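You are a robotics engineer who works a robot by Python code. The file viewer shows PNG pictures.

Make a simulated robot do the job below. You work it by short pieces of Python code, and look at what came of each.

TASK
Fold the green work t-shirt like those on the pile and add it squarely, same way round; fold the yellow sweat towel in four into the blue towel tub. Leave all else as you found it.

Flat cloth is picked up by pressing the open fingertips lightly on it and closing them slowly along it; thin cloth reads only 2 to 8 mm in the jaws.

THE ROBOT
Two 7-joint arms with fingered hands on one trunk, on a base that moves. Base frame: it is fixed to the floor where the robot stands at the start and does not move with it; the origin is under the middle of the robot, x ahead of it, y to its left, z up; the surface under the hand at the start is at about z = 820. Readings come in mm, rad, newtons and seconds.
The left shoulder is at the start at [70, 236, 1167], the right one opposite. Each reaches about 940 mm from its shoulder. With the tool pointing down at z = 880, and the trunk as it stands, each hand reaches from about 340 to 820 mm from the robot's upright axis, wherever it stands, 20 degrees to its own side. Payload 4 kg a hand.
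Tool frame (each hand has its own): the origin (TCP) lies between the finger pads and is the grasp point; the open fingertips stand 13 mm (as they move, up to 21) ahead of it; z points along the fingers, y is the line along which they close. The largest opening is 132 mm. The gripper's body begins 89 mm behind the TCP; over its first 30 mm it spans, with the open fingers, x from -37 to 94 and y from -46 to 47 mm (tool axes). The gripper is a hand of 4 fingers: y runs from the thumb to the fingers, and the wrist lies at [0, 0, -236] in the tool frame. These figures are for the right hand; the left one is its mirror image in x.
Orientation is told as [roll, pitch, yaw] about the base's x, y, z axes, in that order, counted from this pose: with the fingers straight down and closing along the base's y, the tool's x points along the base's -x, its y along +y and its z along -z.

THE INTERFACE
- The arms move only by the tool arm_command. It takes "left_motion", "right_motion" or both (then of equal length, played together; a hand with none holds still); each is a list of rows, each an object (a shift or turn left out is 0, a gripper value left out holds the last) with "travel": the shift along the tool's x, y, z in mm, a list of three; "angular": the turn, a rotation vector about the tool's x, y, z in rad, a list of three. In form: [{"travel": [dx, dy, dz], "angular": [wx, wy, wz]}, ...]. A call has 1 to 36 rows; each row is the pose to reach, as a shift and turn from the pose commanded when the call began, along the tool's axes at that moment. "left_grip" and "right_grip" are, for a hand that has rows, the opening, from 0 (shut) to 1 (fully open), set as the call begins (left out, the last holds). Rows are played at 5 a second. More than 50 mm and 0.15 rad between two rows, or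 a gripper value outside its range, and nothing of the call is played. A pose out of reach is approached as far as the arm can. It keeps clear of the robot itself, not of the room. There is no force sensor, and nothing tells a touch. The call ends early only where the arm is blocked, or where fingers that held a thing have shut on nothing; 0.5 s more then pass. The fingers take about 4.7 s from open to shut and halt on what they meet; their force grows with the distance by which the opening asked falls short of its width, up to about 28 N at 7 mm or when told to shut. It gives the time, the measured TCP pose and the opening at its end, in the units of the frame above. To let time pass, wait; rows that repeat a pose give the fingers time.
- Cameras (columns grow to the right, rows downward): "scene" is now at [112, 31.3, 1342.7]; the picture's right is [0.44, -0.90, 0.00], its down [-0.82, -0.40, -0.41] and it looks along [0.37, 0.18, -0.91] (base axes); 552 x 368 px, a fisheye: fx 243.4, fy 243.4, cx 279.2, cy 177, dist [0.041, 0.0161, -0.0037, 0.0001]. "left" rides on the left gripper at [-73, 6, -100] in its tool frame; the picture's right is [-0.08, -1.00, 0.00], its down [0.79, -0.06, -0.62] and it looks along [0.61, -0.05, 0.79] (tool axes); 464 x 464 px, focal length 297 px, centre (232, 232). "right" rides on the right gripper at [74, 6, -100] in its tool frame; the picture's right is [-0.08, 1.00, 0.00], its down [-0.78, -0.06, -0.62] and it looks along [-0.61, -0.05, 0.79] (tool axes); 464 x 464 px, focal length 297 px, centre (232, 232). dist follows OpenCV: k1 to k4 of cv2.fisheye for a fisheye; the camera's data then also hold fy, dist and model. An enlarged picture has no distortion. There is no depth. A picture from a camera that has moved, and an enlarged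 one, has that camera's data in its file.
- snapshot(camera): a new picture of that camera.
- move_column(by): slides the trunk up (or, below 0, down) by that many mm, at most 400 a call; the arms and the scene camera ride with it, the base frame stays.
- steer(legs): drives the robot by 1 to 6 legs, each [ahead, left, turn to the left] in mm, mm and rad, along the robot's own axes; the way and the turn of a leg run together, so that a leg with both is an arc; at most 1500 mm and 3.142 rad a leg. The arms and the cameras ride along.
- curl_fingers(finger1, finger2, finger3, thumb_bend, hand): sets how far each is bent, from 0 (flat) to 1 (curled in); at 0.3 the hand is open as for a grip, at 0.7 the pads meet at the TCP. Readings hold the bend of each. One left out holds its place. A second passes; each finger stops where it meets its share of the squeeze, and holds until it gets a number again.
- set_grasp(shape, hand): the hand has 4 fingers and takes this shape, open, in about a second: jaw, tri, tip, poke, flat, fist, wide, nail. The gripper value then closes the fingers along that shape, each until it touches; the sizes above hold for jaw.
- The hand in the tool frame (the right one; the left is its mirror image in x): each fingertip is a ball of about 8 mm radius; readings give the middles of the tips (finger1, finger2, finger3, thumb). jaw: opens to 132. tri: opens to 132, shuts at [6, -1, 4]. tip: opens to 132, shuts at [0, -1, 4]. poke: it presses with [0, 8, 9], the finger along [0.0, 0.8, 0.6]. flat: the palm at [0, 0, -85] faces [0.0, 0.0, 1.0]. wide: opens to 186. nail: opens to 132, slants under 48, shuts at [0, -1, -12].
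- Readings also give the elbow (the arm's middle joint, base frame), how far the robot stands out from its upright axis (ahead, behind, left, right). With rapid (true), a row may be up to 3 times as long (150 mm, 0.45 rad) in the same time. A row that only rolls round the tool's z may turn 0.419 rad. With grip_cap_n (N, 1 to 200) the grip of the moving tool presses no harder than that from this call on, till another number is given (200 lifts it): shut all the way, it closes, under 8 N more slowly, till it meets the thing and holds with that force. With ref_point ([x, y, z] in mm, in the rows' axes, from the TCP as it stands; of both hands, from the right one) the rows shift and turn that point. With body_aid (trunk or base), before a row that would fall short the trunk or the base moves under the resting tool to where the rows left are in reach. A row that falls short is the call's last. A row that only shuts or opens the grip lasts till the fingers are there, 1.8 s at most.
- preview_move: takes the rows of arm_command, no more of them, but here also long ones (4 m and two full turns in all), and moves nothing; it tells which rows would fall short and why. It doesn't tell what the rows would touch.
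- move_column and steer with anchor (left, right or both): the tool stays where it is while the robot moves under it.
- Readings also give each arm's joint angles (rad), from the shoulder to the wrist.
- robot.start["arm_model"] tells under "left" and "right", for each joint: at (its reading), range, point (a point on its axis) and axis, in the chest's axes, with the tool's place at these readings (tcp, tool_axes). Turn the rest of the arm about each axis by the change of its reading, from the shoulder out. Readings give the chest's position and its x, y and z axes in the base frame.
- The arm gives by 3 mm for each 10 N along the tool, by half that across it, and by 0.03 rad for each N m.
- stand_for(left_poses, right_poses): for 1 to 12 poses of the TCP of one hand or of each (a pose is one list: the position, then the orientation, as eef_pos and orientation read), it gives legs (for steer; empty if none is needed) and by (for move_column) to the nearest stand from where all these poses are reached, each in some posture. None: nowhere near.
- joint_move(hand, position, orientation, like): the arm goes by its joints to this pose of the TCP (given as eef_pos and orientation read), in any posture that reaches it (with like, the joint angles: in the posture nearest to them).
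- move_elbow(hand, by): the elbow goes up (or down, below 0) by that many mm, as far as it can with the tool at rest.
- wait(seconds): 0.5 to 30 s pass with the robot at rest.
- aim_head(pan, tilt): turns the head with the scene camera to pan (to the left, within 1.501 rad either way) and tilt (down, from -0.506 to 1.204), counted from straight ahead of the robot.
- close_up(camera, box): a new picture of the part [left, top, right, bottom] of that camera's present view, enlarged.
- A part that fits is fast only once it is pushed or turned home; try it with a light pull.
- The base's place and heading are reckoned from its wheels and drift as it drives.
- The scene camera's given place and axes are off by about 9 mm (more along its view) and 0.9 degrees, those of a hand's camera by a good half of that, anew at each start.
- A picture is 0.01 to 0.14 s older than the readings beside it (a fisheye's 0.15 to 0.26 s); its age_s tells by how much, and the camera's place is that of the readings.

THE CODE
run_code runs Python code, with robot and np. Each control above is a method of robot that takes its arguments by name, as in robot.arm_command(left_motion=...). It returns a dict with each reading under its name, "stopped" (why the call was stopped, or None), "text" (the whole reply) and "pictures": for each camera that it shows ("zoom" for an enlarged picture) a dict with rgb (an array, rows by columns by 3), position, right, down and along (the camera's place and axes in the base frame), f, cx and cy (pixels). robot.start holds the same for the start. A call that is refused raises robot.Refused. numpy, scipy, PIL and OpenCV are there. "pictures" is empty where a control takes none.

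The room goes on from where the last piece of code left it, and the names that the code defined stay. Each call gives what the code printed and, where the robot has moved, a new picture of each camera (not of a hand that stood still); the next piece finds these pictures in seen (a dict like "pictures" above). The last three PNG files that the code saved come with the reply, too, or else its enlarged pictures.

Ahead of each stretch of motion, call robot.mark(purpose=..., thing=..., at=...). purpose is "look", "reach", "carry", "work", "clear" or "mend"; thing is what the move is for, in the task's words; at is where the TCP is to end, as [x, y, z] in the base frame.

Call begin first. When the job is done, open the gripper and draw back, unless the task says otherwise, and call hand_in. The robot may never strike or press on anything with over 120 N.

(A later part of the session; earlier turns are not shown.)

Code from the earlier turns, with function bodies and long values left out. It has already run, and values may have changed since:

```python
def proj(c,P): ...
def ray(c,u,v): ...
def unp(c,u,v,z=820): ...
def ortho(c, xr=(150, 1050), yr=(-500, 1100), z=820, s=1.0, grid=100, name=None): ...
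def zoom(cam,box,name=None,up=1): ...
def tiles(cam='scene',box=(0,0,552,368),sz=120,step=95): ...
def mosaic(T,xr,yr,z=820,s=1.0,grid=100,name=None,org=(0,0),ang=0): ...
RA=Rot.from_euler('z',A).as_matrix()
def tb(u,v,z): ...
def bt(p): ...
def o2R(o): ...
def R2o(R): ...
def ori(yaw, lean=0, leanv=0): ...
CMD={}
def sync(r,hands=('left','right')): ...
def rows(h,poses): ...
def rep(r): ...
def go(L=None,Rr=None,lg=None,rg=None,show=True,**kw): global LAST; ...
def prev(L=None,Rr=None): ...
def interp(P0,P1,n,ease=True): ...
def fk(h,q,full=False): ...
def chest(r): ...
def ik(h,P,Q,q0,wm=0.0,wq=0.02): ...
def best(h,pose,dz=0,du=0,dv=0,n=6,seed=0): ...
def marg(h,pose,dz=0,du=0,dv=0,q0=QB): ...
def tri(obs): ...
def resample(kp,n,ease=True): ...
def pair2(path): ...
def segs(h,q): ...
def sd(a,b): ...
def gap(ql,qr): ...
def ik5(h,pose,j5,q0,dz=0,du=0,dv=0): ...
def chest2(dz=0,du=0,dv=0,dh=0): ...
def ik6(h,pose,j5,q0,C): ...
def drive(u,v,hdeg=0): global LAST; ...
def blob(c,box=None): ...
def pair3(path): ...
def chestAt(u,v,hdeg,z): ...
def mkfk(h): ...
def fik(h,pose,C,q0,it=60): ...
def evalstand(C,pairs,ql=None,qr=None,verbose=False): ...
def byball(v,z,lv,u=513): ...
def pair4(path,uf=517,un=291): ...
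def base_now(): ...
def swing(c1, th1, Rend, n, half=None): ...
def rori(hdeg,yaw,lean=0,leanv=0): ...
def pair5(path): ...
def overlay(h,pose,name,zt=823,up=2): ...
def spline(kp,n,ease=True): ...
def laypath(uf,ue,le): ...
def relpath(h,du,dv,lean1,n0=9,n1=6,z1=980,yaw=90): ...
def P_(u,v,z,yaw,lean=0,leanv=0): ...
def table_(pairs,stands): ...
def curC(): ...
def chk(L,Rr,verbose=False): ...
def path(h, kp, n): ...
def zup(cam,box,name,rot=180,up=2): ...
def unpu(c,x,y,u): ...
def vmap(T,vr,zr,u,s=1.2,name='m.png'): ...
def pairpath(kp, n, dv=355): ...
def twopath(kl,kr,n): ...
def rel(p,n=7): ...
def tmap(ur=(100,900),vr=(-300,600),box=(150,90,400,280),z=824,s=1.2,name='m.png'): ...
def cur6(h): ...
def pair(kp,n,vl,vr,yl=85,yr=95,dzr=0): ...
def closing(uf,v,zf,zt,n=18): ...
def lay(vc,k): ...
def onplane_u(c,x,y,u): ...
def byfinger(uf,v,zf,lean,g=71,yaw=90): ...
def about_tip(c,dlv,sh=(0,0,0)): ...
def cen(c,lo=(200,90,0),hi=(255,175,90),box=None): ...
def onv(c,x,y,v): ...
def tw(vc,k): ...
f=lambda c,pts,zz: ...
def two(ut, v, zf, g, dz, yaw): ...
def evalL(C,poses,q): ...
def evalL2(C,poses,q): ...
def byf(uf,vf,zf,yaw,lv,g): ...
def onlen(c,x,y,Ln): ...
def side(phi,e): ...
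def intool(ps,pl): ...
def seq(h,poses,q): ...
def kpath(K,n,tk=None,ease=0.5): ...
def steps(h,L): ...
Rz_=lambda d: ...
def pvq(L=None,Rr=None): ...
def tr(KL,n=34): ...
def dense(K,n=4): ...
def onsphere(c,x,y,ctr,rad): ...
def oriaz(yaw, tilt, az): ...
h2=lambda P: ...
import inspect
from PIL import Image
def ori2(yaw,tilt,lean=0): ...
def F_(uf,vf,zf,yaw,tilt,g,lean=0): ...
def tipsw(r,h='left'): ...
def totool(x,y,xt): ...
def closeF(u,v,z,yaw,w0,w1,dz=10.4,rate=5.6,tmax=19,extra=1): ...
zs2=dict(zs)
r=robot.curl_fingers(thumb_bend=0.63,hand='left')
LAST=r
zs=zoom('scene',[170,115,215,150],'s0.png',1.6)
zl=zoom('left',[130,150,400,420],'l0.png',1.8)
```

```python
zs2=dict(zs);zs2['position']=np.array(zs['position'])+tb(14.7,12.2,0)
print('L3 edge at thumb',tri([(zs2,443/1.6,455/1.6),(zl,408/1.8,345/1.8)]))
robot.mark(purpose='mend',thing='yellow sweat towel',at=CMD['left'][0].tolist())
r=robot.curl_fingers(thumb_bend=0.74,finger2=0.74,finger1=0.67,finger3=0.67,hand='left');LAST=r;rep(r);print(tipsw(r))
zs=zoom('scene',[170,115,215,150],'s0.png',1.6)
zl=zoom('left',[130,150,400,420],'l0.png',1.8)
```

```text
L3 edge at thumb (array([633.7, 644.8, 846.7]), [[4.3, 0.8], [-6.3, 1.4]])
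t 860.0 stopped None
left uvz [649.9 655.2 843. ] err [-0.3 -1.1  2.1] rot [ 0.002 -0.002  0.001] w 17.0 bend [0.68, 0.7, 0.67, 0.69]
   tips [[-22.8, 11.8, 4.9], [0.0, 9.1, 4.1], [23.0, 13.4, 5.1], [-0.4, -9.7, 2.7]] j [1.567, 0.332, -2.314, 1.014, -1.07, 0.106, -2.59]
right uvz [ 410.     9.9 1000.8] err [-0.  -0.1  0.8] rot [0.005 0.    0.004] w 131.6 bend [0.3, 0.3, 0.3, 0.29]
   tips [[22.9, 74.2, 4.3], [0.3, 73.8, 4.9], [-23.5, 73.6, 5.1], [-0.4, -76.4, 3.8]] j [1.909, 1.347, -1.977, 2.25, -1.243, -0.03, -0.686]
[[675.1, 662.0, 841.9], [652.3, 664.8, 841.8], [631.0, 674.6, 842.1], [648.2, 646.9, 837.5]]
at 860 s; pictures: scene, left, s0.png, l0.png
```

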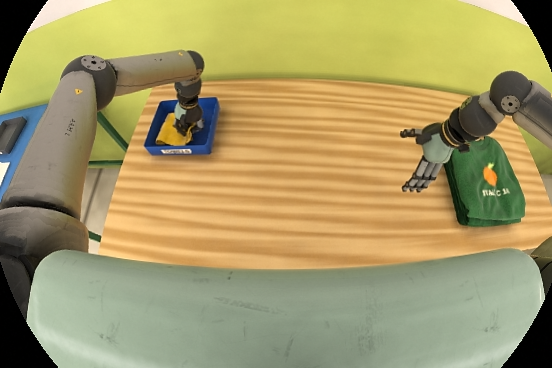

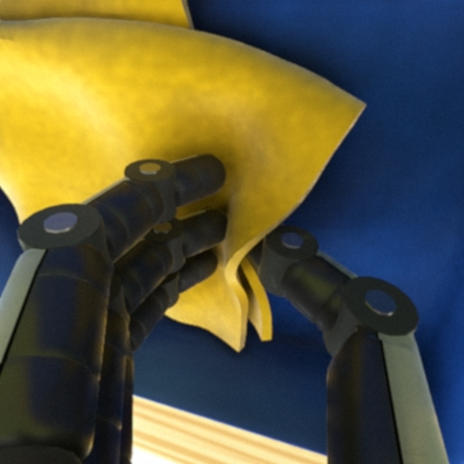

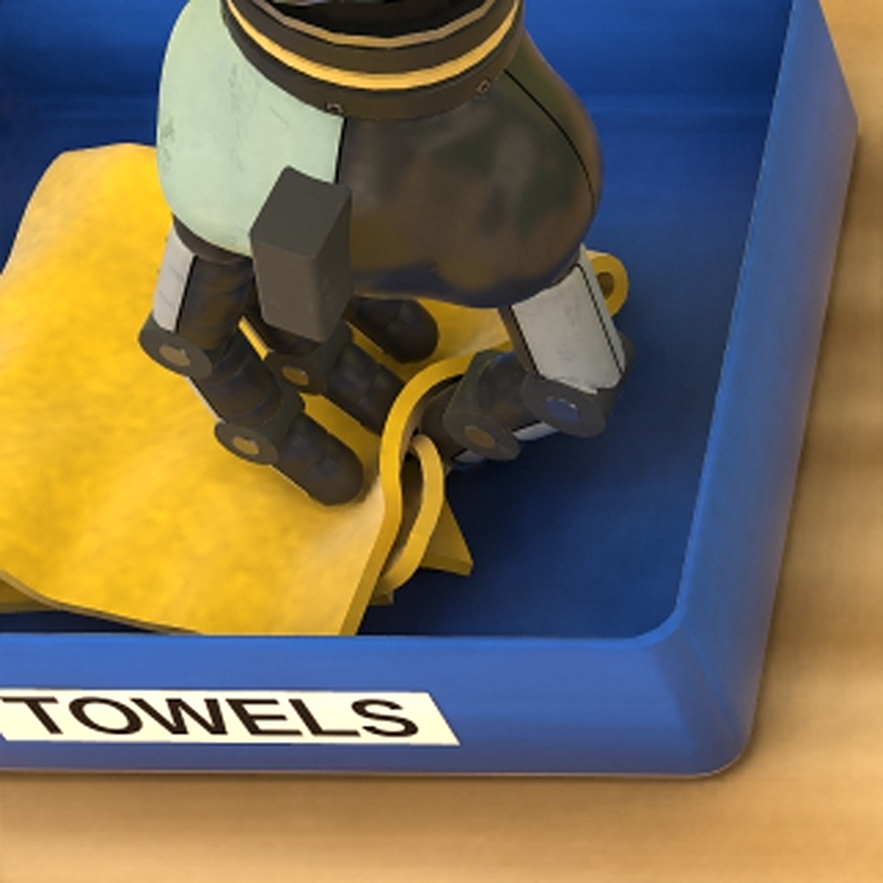

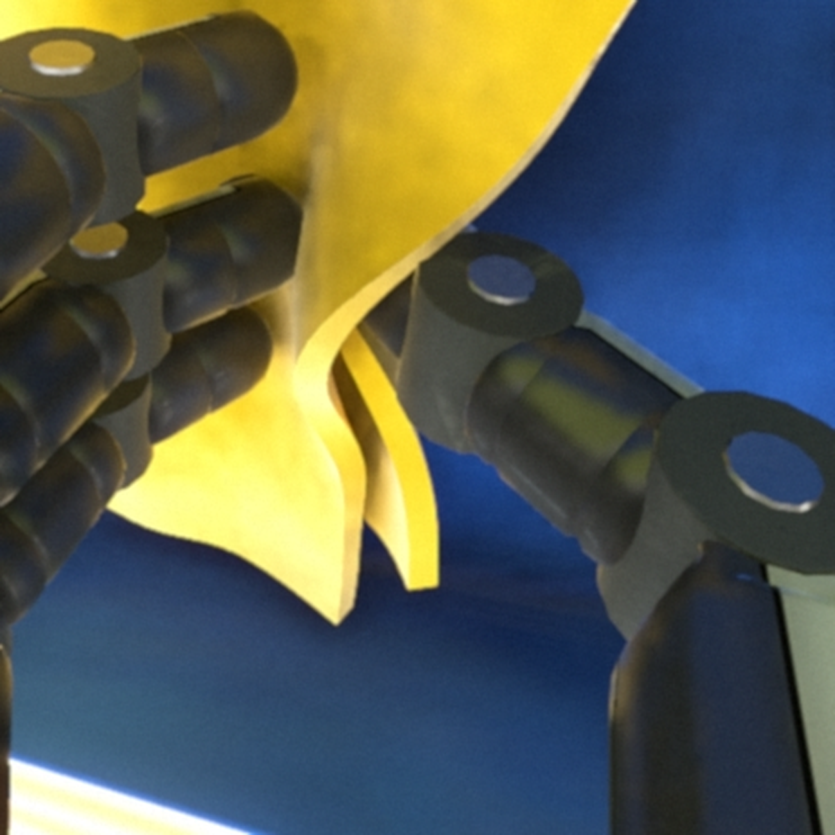

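```python
def T_(u,v,z,yaw,tilt=0,lean=0): return (tb(u,v,z),ori2(yaw,tilt,lean))
print(bt(CMD['left'][0]))
K=[CMD['left'],T_(648,650,848,-14,-12),T_(642,626,856,-12,0)]
L=kpath(K,8,[0,.35,1])
t=pvq(L);print(steps('left',L),t)
if 'every row' in t:
    robot.mark(purpose='mend',thing='yellow sweat towel',at=L[-1][0].tolist())
    r=go(L);print(tipsw(r))
    zs=zoom('scene',[158,108,222,155],'s0.png',1.6)
    zl=zoom('left',[130,150,400,420],'l0.png',1.8)
```

```text
[650.12915539 656.27165598 840.87130803]
(np.float64(6.0), 0.051) every row is in reach
t 862.1 stopped None
left uvz [642.2 626.1 856.1] err [0.2 0.1 0.1] rot [ 0.    -0.    -0.001] w 17.2 bend [0.67, 0.7, 0.67, 0.69]
   tips [[-23.4, 12.6, 5.1], [0.0, 9.1, 4.1], [22.8, 12.6, 6.5], [-0.4, -9.7, 2.7]] j [1.583, 0.452, -2.211, 1.03, -1.009, 0.318, -2.662]
right uvz [ 410.2   10.3 1000.8] err [0.2 0.3 0.8] rot [0.003 0.001 0.004] w 131.6 bend [0.3, 0.3, 0.3, 0.29]
   tips [[22.9, 74.2, 4.3], [0.3, 73.8, 4.9], [-23.5, 73.6, 5.1], [-0.4, -76.4, 3.8]] j [1.909, 1.347, -1.977, 2.251, -1.243, -0.03, -0.686]
[[667.8, 633.6, 851.0], [644.1, 635.0, 852.0], [622.6, 643.2, 849.6], [640.6, 616.6, 853.4]]
at 862 s; pictures: scene, left, s0.png, l0.png
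```

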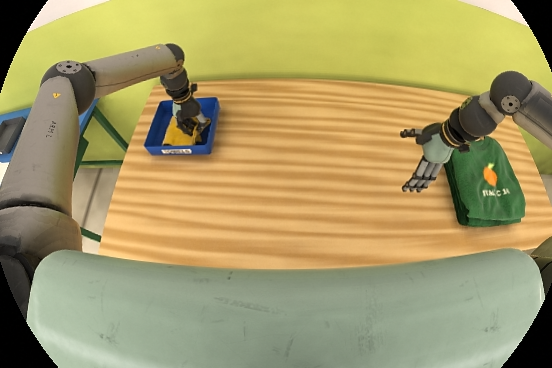

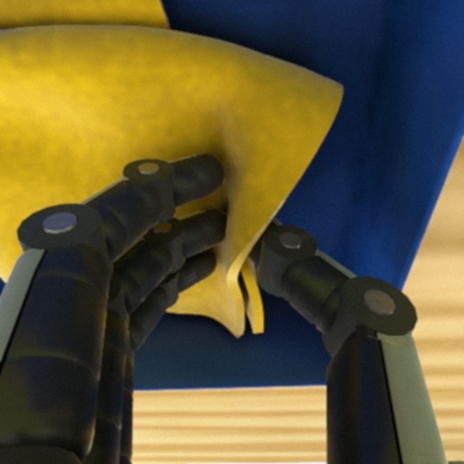

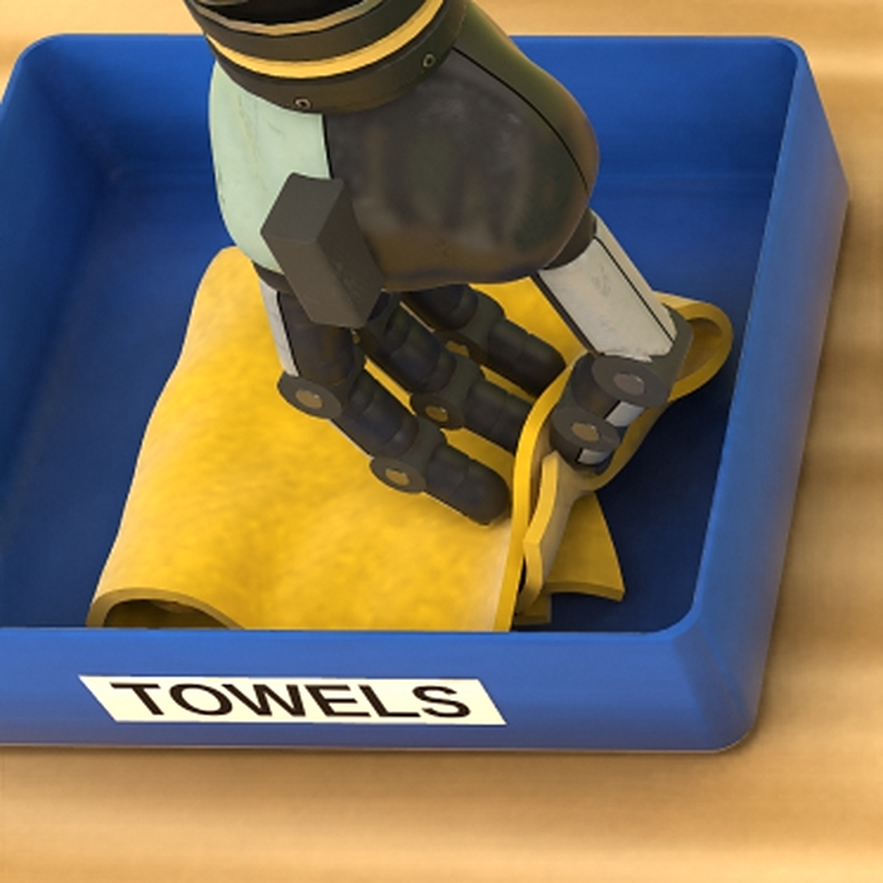

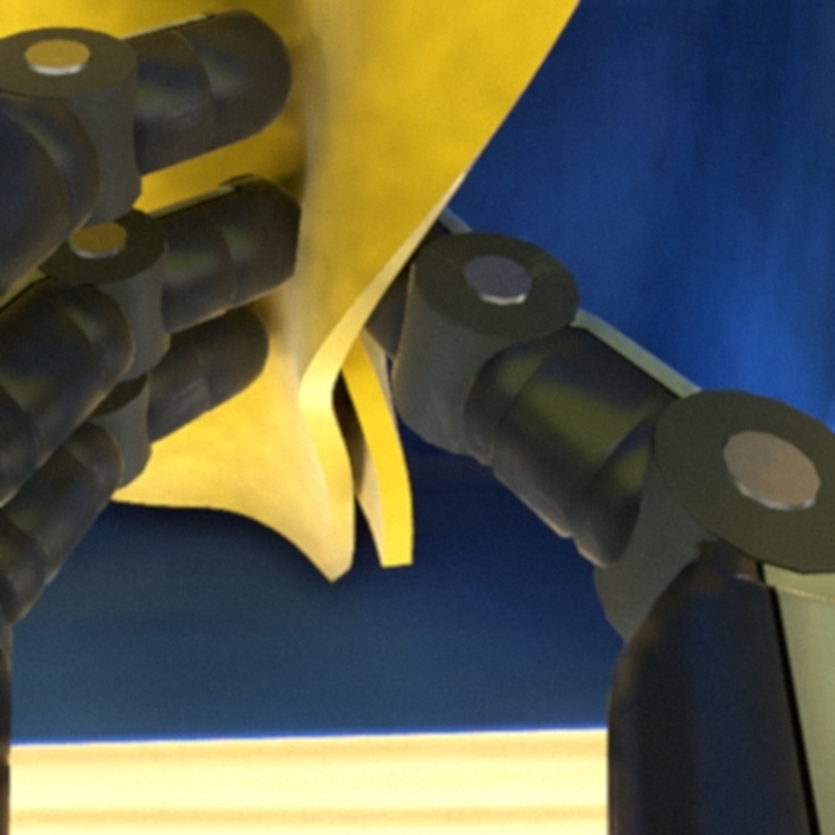

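```python
zs2=dict(zs);zs2['position']=np.array(zs['position'])+tb(14.7,12.2,0)
for q,nm in zip(tipsw(LAST),'123t'): print(nm,(proj(zs2,tb(*q))*1.6).round(0))
print('bottom near corners',f(zs2,[(622/1.6,597/1.6),(548/1.6,620/1.6),(595/1.6,495/1.6)],827))
print('spine',f(zs2,[(88/1.6,620/1.6),(205/1.6,270/1.6)],836))
c=seen['left']
print('bottom end edge far',f(c,[(160,2),(170,28)],829))
print('top far crease',f(c,[(5,30),(170,30),(250,50),(343,90)],848))
```

```text
1 [548. 371.]
2 [530. 435.]
3 [493. 502.]
t [592. 441.]
bottom near corners [[606.0, 612.0], [598.0, 632.0], [642.0, 624.0]]
spine [[595.0, 757.0], [721.0, 749.0]]
bottom end edge far [[718.0, 640.0], [711.0, 639.0]]
top far crease [[717.0, 684.0], [711.0, 635.0], [703.0, 612.0], [687.0, 582.0]]
at 862 s; pictures: none, as the robot has not moved
```

```python
K=[CMD['left'],T_(648,659,910,-7,2),T_(658,718,948,0,4),T_(667,770,955,4,4)]
L=kpath(K,16,[0,.35,.72,1])
t=pvq(L);print(steps('left',L),t)
if 'every row' in t:
    robot.mark(purpose='mend',thing='yellow sweat towel',at=L[-1][0].tolist())
    r=go(L);print(tipsw(r))
    zs=zoom('scene',[145,92,222,158],'s0.png',1.8)
    zl=zoom('left',[0,0,464,464],'l0.png',1.8)
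```

```text
(np.float64(15.8), 0.028) every row is in reach
t 866.3 stopped None
left uvz [666.8 770.8 953.9] err [-0.2  0.8 -1.1] rot [-0.005 -0.     0.   ] w 16.7 bend [0.67, 0.7, 0.67, 0.7]
   tips [[-23.4, 12.6, 5.1], [0.0, 9.1, 4.1], [22.8, 12.6, 6.5], [0.1, -9.4, 3.1]] j [1.696, 0.548, -2.314, 0.714, -1.136, 0.642, -2.789]
right uvz [ 410.3   11.  1001. ] err [0.3 1.  1. ] rot [0.003 0.001 0.004] w 131.6 bend [0.3, 0.3, 0.3, 0.29]
   tips [[22.9, 74.2, 4.3], [0.3, 73.8, 4.9], [-23.5, 73.6, 5.1], [-0.4, -76.4, 3.8]] j [1.909, 1.347, -1.977, 2.251, -1.243, -0.03, -0.686]
[[689.3, 784.6, 947.9], [666.2, 779.5, 949.1], [643.2, 781.2, 946.5], [667.4, 761.2, 951.5]]
at 867 s; pictures: scene, left, s0.png, l0.png
```

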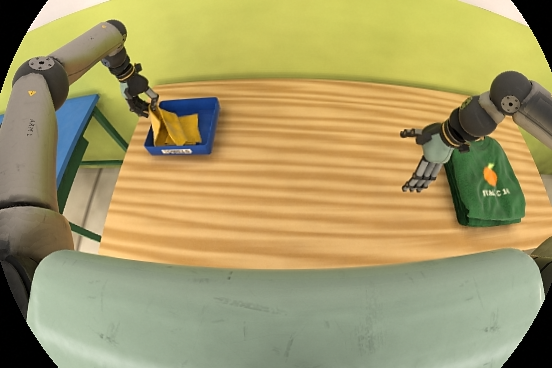

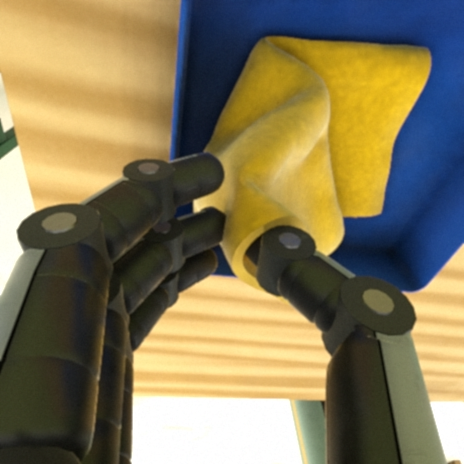

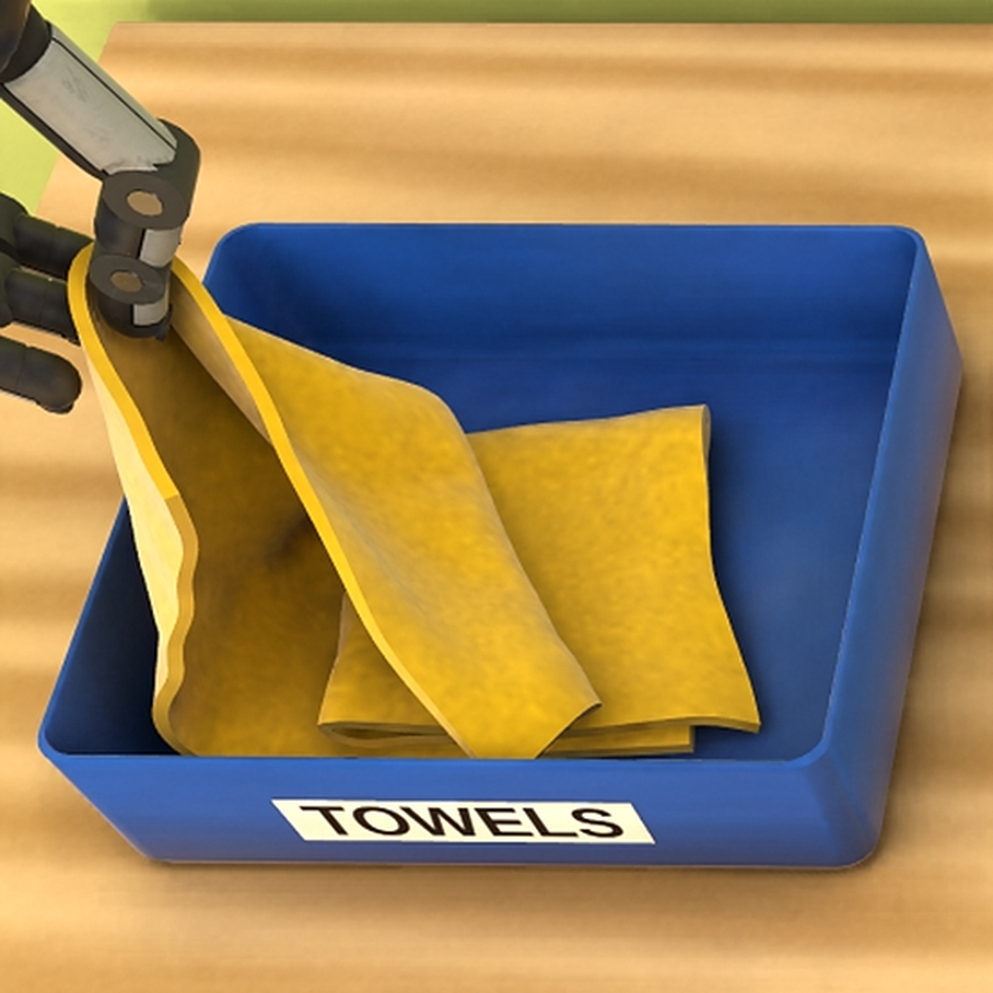

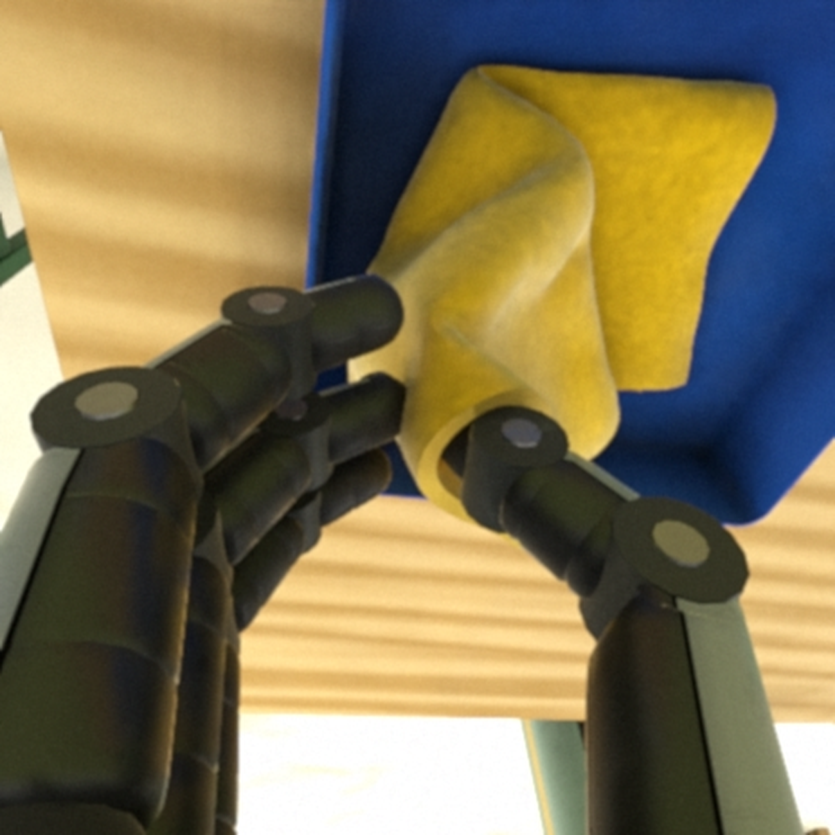

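```python
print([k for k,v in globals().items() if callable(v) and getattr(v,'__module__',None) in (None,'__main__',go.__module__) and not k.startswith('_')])
for ln in (-10,-25,-35):
    K=[CMD['left'],P_(640,730,1060,2,ln/2,2),P_(600,620,1150,0,ln,0),P_(540,450,1170,-10,ln,0)]
    L=kpath(K,20,[0,.28,.62,1])
    print(ln,steps('left',L),pvq(L))
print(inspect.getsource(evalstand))
```

```text
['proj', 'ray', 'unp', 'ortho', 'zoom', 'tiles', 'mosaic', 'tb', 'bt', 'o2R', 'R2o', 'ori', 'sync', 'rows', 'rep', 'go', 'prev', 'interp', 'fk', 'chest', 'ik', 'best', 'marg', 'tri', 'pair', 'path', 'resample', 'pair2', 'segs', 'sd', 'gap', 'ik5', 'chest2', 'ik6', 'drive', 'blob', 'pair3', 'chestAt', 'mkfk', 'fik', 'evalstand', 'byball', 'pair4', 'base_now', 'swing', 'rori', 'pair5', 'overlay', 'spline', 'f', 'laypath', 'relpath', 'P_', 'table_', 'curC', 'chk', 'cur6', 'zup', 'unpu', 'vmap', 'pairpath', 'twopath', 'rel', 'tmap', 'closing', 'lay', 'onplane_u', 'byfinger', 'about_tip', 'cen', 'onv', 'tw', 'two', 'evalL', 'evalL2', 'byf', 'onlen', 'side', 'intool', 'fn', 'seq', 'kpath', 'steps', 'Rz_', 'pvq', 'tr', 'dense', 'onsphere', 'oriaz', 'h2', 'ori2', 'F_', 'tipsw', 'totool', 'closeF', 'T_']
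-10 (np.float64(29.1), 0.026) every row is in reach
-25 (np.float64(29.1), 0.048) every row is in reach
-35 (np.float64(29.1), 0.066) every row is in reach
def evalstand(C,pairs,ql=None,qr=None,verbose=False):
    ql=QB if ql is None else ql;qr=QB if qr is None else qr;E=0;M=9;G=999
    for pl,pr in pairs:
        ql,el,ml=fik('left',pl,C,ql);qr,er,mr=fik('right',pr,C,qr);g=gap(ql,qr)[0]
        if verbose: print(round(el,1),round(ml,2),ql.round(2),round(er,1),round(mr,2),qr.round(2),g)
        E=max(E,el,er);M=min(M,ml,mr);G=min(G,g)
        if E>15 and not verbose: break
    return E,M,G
at 867 s; pictures: scene
```

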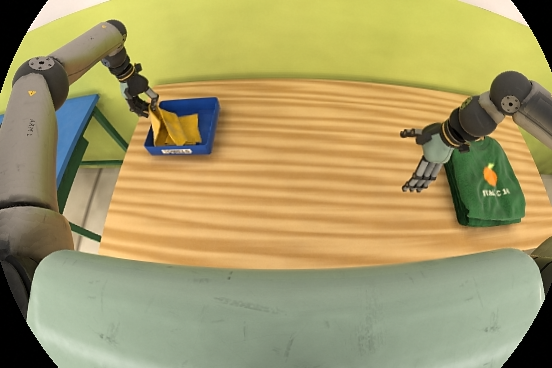

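```python
K=[CMD['left'],P_(650,735,1070,2,-6,2),P_(615,640,1185,0,-14,0),P_(540,450,1180,-15,-14,0)]
L=kpath(K,22,[0,.28,.6,1])
t=pvq(L);print(steps('left',L),t)
if 'every row' in t:
    robot.mark(purpose='mend',thing='yellow sweat towel',at=L[-1][0].tolist())
    r=go(L)
    zs=zoom('scene',[170,40,320,190],'s0.png',1.8)
```

```text
(np.float64(31.5), 0.035) every row is in reach
t 872.4 stopped None
left uvz [ 539.5  451.3 1180.4] err [-0.5  1.3  0.4] rot [-0.005  0.001  0.002] w 16.7 bend [0.67, 0.7, 0.67, 0.7]
   tips [[-23.4, 12.6, 5.1], [0.0, 9.1, 4.1], [22.8, 12.6, 6.5], [0.1, -9.4, 3.1]] j [2.328, 0.449, -2.044, 1.885, -1.204, 0.363, -1.984]
right uvz [ 410.4   10.4 1000.8] err [0.4 0.4 0.8] rot [0.003 0.001 0.004] w 131.6 bend [0.3, 0.3, 0.3, 0.29]
   tips [[22.9, 74.2, 4.3], [0.3, 73.8, 4.9], [-23.5, 73.6, 5.1], [-0.4, -76.4, 3.8]] j [1.908, 1.346, -1.979, 2.248, -1.241, -0.031, -0.688]
at 872 s; pictures: scene, left, s0.png
```

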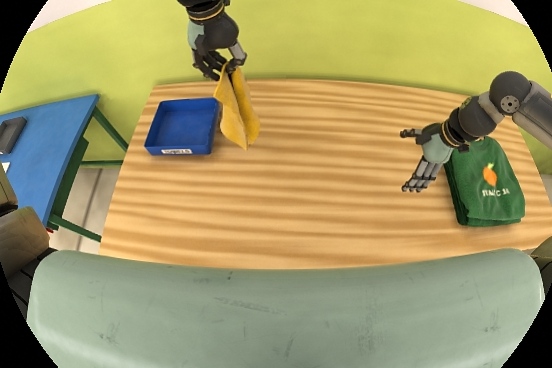

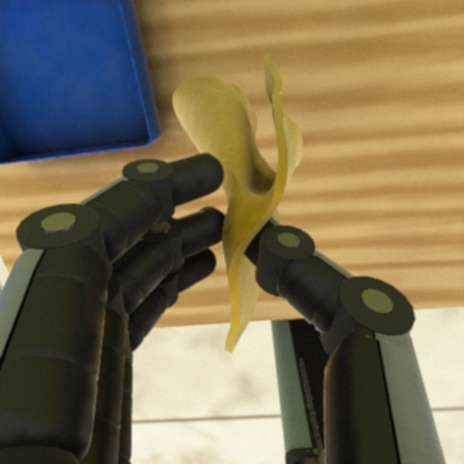

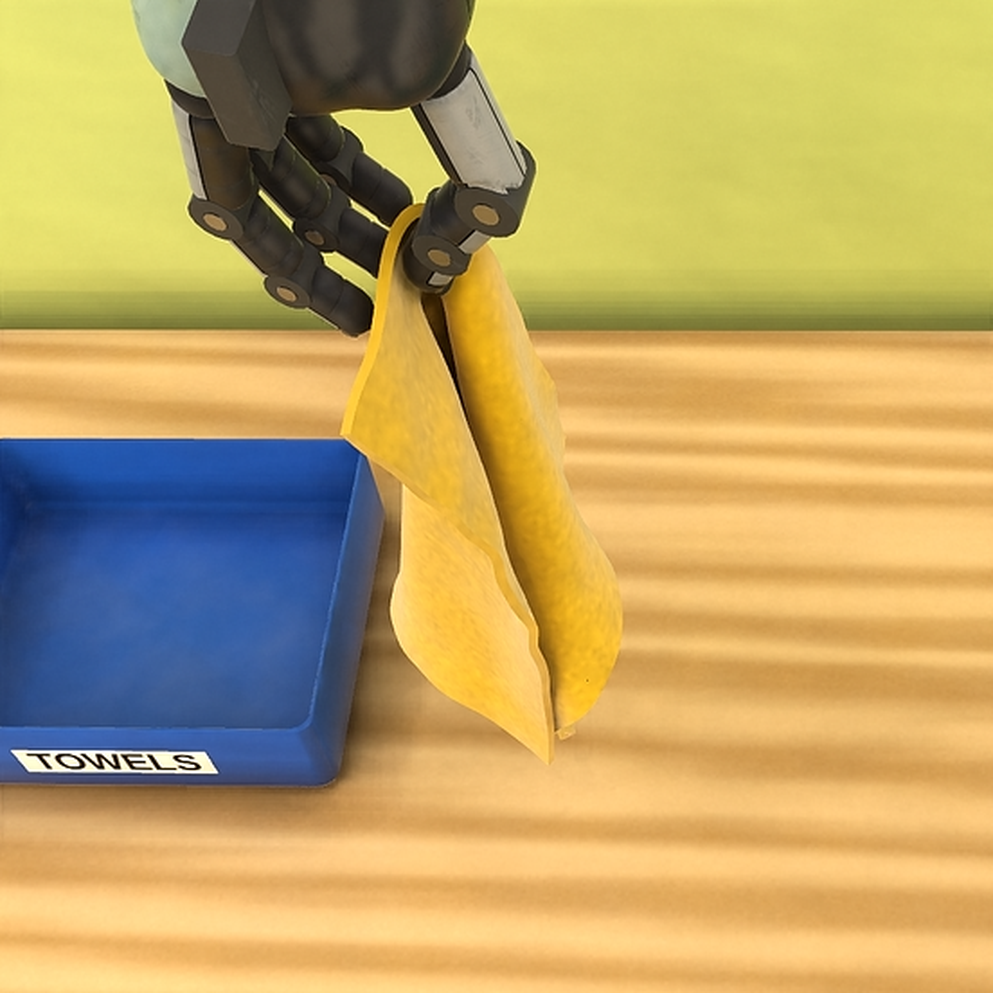

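```python
zs=zoom('scene',[205,55,275,155],'s0.png',1.8)
zl=zoom('left',[150,30,350,230],'l0.png',1.8)
print(tipsw(LAST))
zs2=dict(zs);zs2['position']=np.array(zs['position'])+tb(7,7,0)
for q,nm in zip(tipsw(LAST),'123t'): print(nm,(proj(zs2,tb(*q))*1.8).round(0))
c=seen['left'];pin=np.array(LAST['left_eef_pos'])
d=ray(c,267,57)
for s in range(200,340,20):
    P=c['position']+d*s;print(s,bt(P).round(0),round(np.linalg.norm(P-pin)),(proj(zs2,P)*1.8).round(0))
```

```text
[[565.9, 457.5, 1181.6], [542.8, 460.1, 1176.9], [522.9, 469.3, 1169.5], [537.9, 442.3, 1176.8]]
1 [348.  60.]
2 [331. 147.]
3 [289. 238.]
t [410. 161.]
200 [ 605.  422. 1096.] 111 [563. 257.]
220 [ 607.  421. 1076.] 128 [578. 312.]
240 [ 609.  419. 1056.] 146 [593. 364.]
260 [ 610.  417. 1036.] 164 [606. 413.]
280 [ 612.  416. 1016.] 183 [619. 459.]
300 [614. 414. 997.] 202 [631. 502.]
320 [616. 413. 977.] 221 [643. 543.]
at 875 s; pictures: s0.png, l0.png
```

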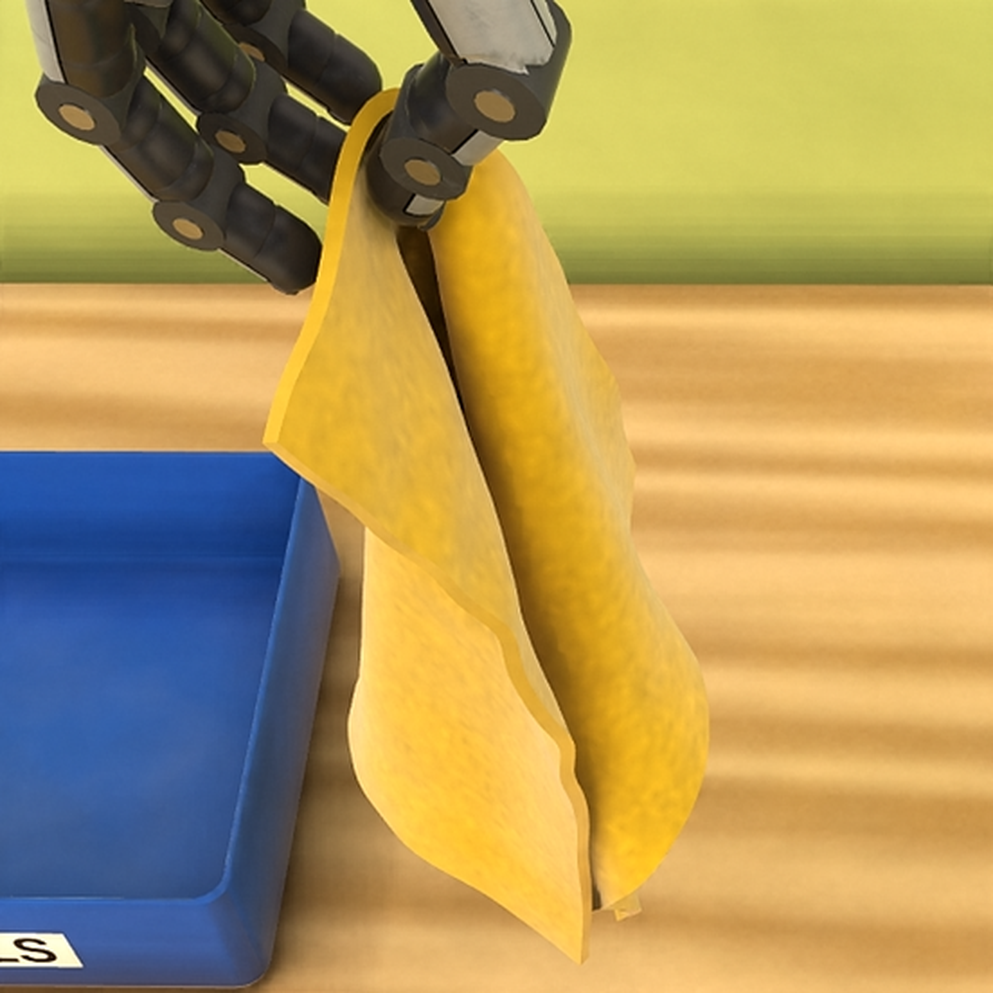

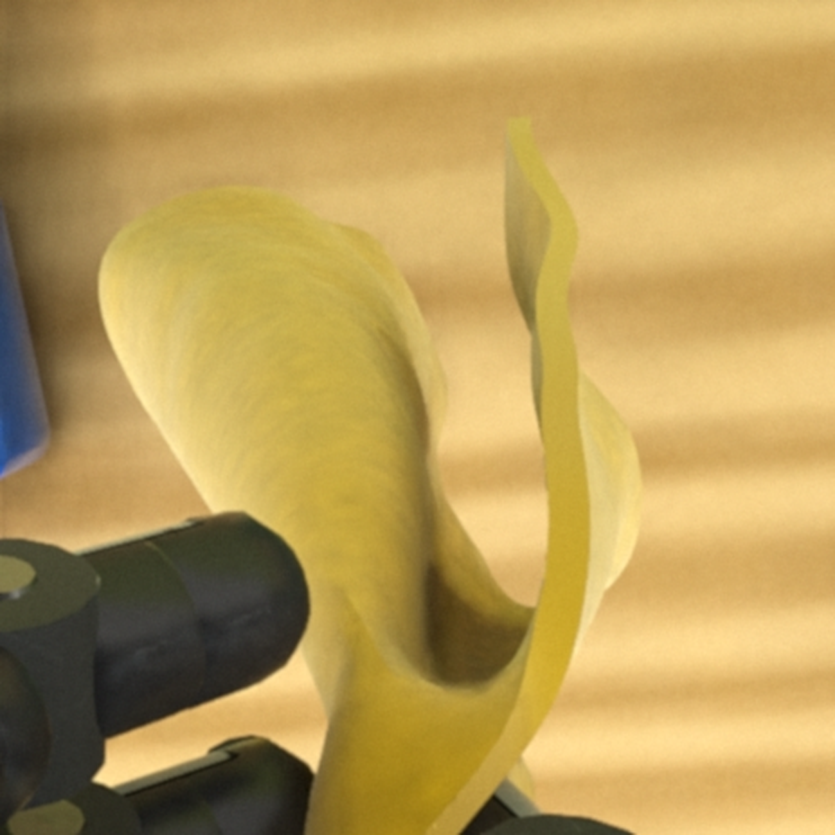

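```python
def sideR(phi,e):
    # tool z: horizontal heading phi (deg, table frame), e below horizontal; right hand camera underneath
    p=np.radians(phi);e=np.radians(e)
    zt=np.array([np.cos(p)*np.cos(e),np.sin(p)*np.cos(e),-np.sin(e)]);yt=np.array([-np.sin(p),np.cos(p),0])
    return RA@np.stack([np.cross(yt,zt),yt,zt],1)
print(RA.T@sideR(90,89),RA.T@ori(90))
for yl,pv in ((-70,450),(-80,420),(-85,400)):
    Lp=T_(520,pv,1180,yl,0,-10)
    L=kpath([CMD['left'],Lp],18)
    phi=180+yl
    Rm=sideR(phi,28);a=np.radians(yl-12)
    E=np.array([520+82*np.cos(a),pv+82*np.sin(a),997])
    Rp=(tb(*E)-Rm[:,2]*55+[0,0,20],Rm)
    Rr=kpath([CMD['right'],Rp],18)
    print(yl,steps('left',L),steps('right',Rr),pvq(L,Rr),chk(L,Rr))
```

```text
[[-7.35154827e-17 -1.00000000e+00  8.04227632e-19]
 [-9.99847695e-01  5.37474009e-17  1.74524064e-02]
 [-1.74524064e-02  0.00000000e+00 -9.99847695e-01]] [[-2.23429250e-16 -1.00000000e+00  0.00000000e+00]
 [-1.00000000e+00  2.19143539e-16  0.00000000e+00]
 [ 0.00000000e+00  0.00000000e+00 -1.00000000e+00]]
-70 (np.float64(1.4), 0.067) (np.float64(23.9), 0.073) every row is in reach (np.float64(3.8773868870245063e-13), np.float64(0.08591181854951868), 256)
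-80 (np.float64(2.5), 0.079) (np.float64(21.2), 0.068) every row is in reach (np.float64(4.980645868943168e-13), np.float64(0.023132562739387463), 256)
-85 (np.float64(3.7), 0.085) (np.float64(19.6), 0.067) every row is in reach (np.float64(6.679969442988314e-13), np.float64(0.007663307987954671), 256)
at 876 s; pictures: scene
```

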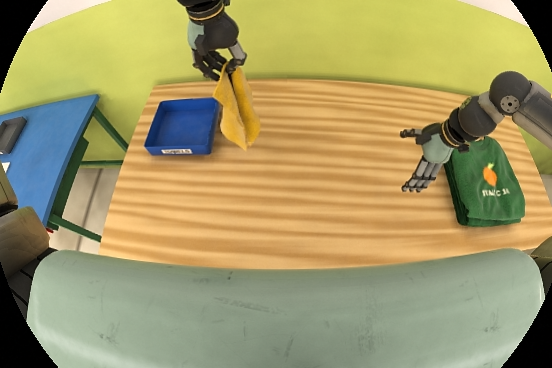

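```python
yl=-78;pv=425
L=kpath([CMD['left'],T_(520,pv,1180,yl,0,-12)],16)
Rm=sideR(180+yl,28);a=np.radians(yl-12)
E=np.array([520+82*np.cos(a),pv+82*np.sin(a),997])
Rp=(tb(*E)-Rm[:,2]*55+[0,0,12],Rm)
Rr=kpath([CMD['right'],Rp],16)
t=pvq(L,Rr);print(steps('left',L),steps('right',Rr),t)
if 'every row' in t:
    robot.mark(purpose='mend',thing='yellow sweat towel',at=Rp[0].tolist())
    r=go(L,Rr,rg=0.33)
    zs=zoom('scene',[205,55,325,175],'s0.png',1.8)
```

```text
(np.float64(2.5), 0.086) (np.float64(24.3), 0.078) every row is in reach
t 879.6 stopped None
left uvz [ 519.9  426.7 1179.7] err [-0.1  1.7 -0.3] rot [0.    0.002 0.002] w 16.7 bend [0.67, 0.7, 0.67, 0.7]
   tips [[-23.4, 12.6, 5.1], [0.0, 9.1, 4.1], [22.8, 12.6, 6.5], [0.1, -9.4, 3.1]] j [2.473, 0.419, -2.318, 1.859, -0.784, 0.672, -3.0]
right uvz [ 530.   296.5 1035.2] err [-0.1  1.   0.4] rot [ 0.    -0.001  0.002] w 44.4 bend [0.57, 0.57, 0.57, 0.56]
   tips [[23.1, 30.1, 5.0], [0.1, 30.0, 5.0], [-22.7, 29.1, 5.2], [-0.4, -31.5, 3.1]] j [1.489, 0.754, -1.798, 1.548, -0.543, 0.805, -0.702]
at 880 s; pictures: scene, right, left, s0.png
```

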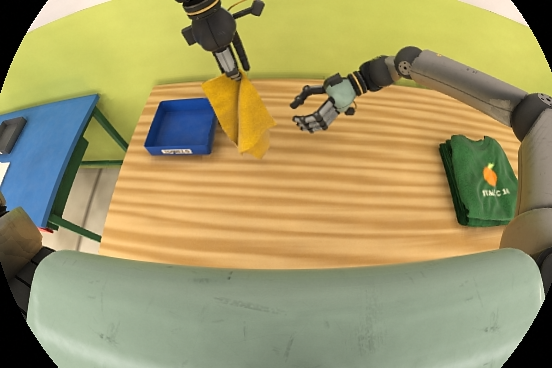

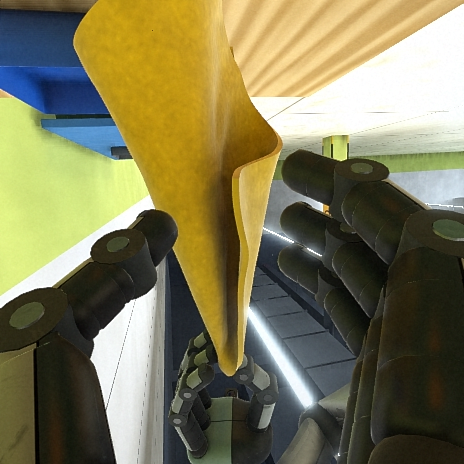

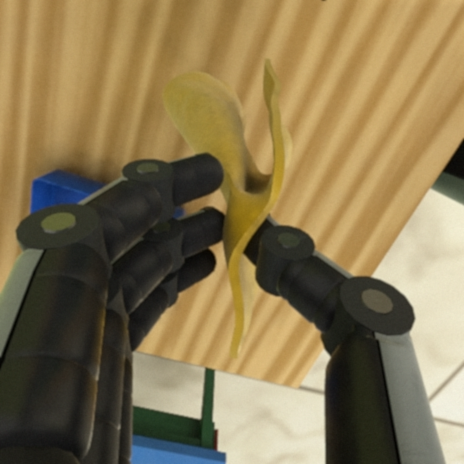

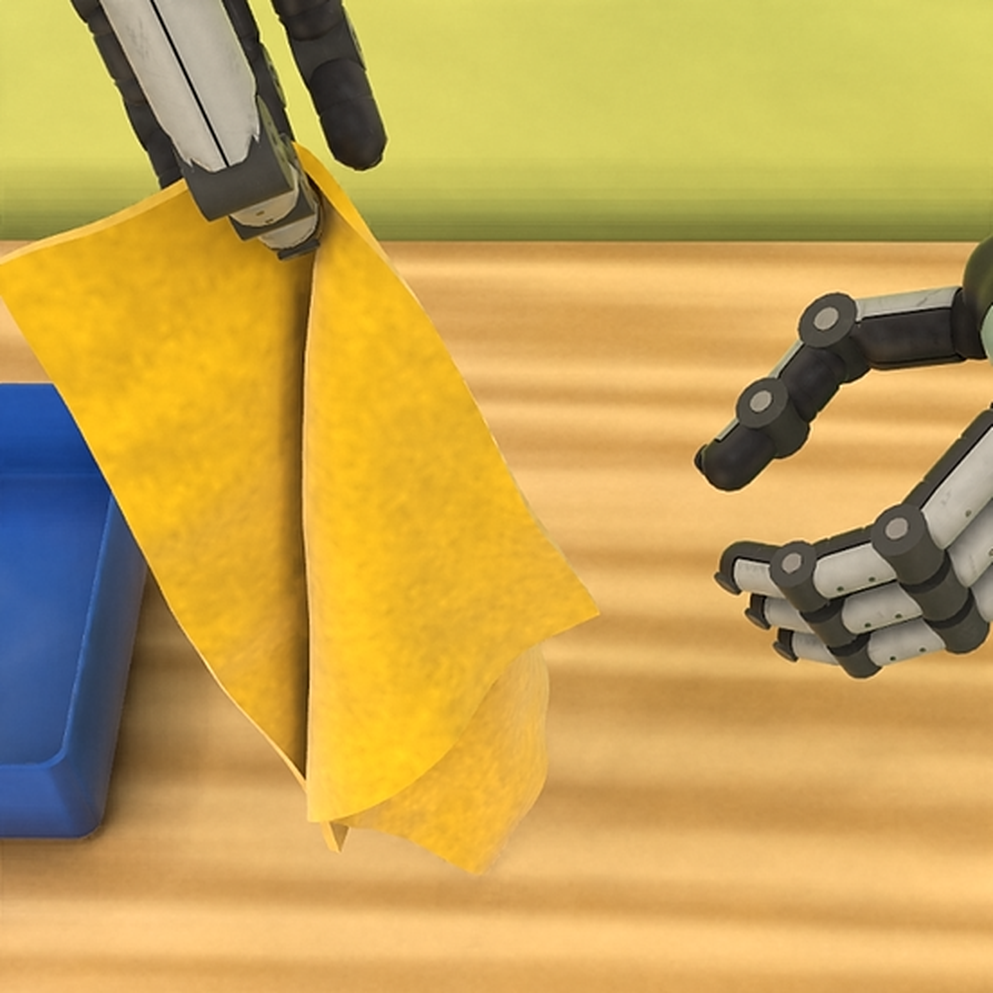

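```python
zs=zoom('scene',[205,55,325,175],'s0.png',1.8)
zs2=dict(zs);zs2['position']=np.array(zs['position'])+tb(7,7,0)
cr=robot.snapshot(camera='right')['pictures']['right'];cl=robot.snapshot(camera='left')['pictures']['left']
Image.fromarray(cr['rgb']).resize((928,928),Image.LANCZOS).save('r0.png')
Image.fromarray(cl['rgb']).resize((928,928),Image.LANCZOS).save('l0.png')
for q in tipsw(LAST,'right'): print(q,(proj(zs2,tb(*q))*1.8).round(0))
```

```text
[502.0, 283.9, 1012.4] [787. 637.]
[499.8, 294.5, 1032.7] [759. 603.]
[498.3, 305.3, 1052.8] [730. 566.]
[560.2, 306.0, 1034.1] [715. 459.]
at 881 s; pictures: s0.png, r0.png, l0.png
```

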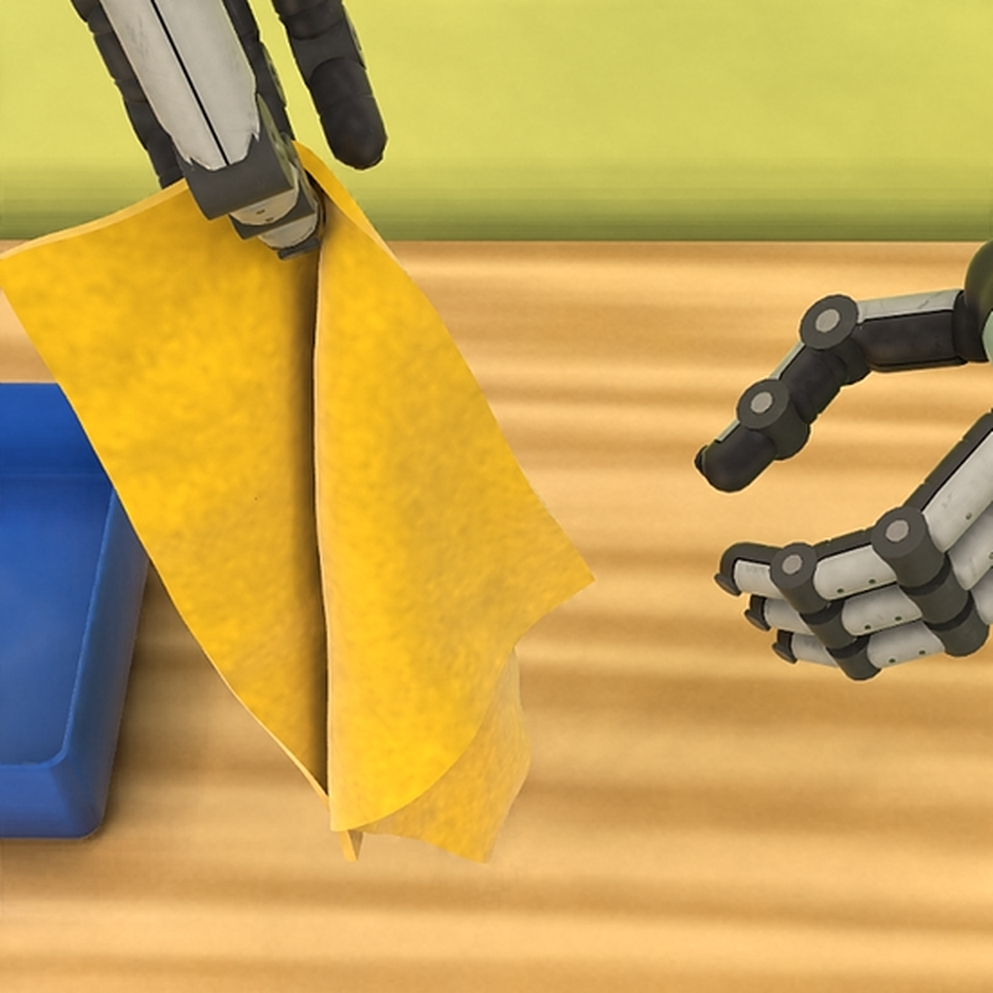

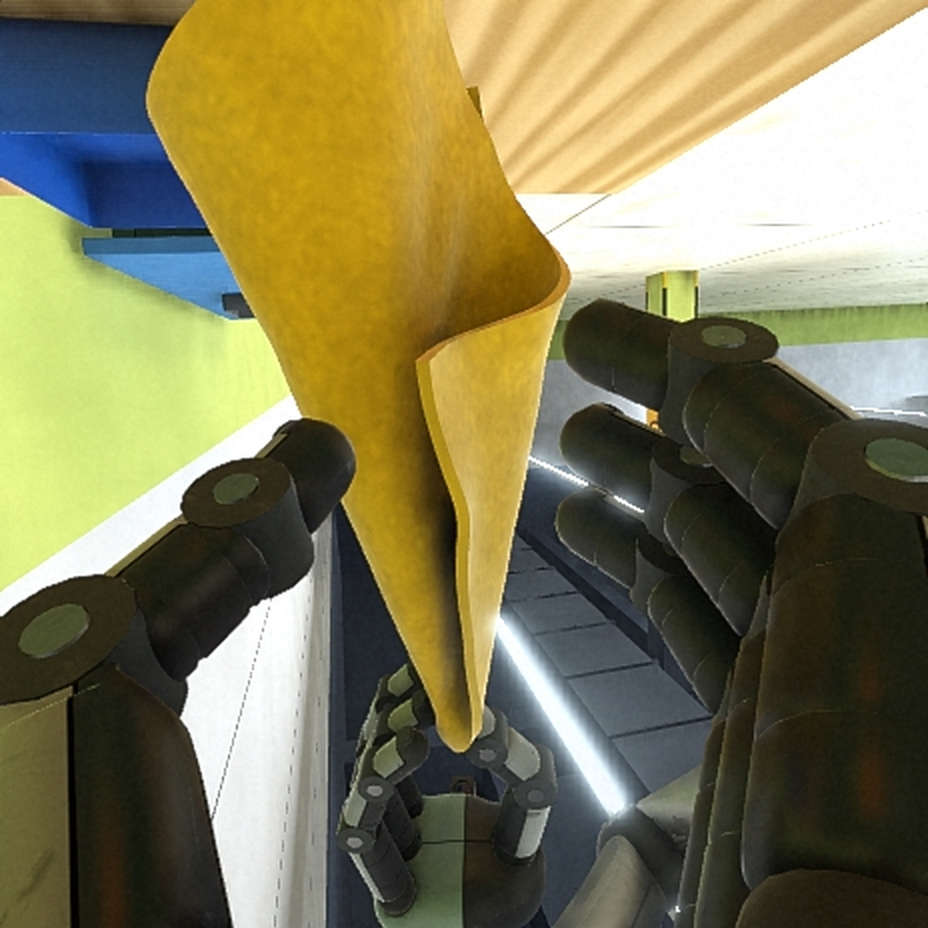

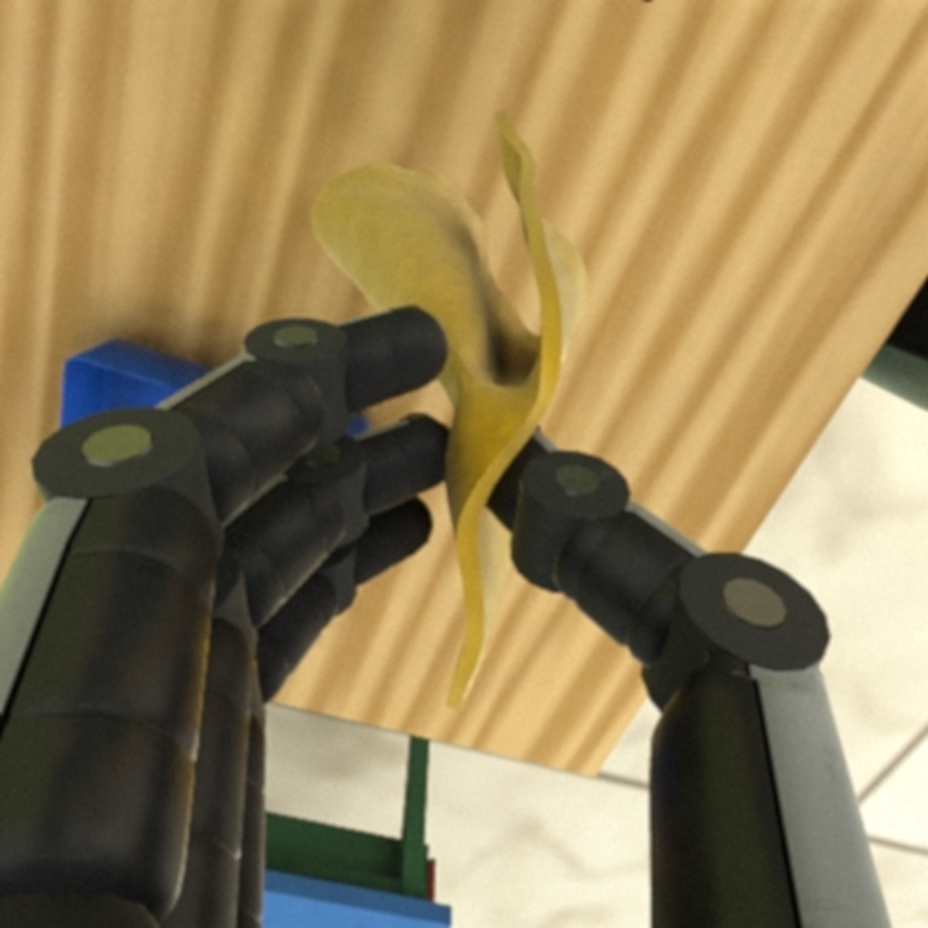

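```python
zs3=dict(zs);zs3['position']=np.array(zs['position'])+tb(3,7,0)
E1,e=tri([(cr,211,180),(cl,250.5,56.5),(zs3,594/1.8,580/1.8)]);print(E1,e)
print(tri([(cr,211,180),(cl,250.5,56.5)]))
print('first',tri([(seen['right'],236,170),(seen['left'],268,60)]))
def onplane(c,x,y,P0,n):
    d=ray(c,x,y);return bt(c['position']+d*((P0-c['position'])@n)/(d@n))
n=CMD['right'][1][:,1]
for x,y in [(594,580),(525,475),(440,318),(525,632)]: print(onplane(zs3,x/1.8,y/1.8,tb(*E1),n).round(0))
print(np.linalg.norm(tb(*E1)-LAST['left_eef_pos']))
```

```text
[ 526.3  349.4 1014.9] [[8.9, -4.7], [-2.6, -2.5], [-2.8, -6.1]]
(array([ 527.7,  351.1, 1017.4]), [[6.5, -0.1], [-4.7, -1.0]])
first (array([ 513. ,  349.4, 1012.8]), [[6.5, 0.3], [-4.6, -0.5]])
[ 527.  348. 1009.]
[ 522.  369. 1064.]
[ 518.  389. 1131.]
[521. 372. 988.]
182.12002891428952
at 881 s; pictures: none, as the robot has not moved
```

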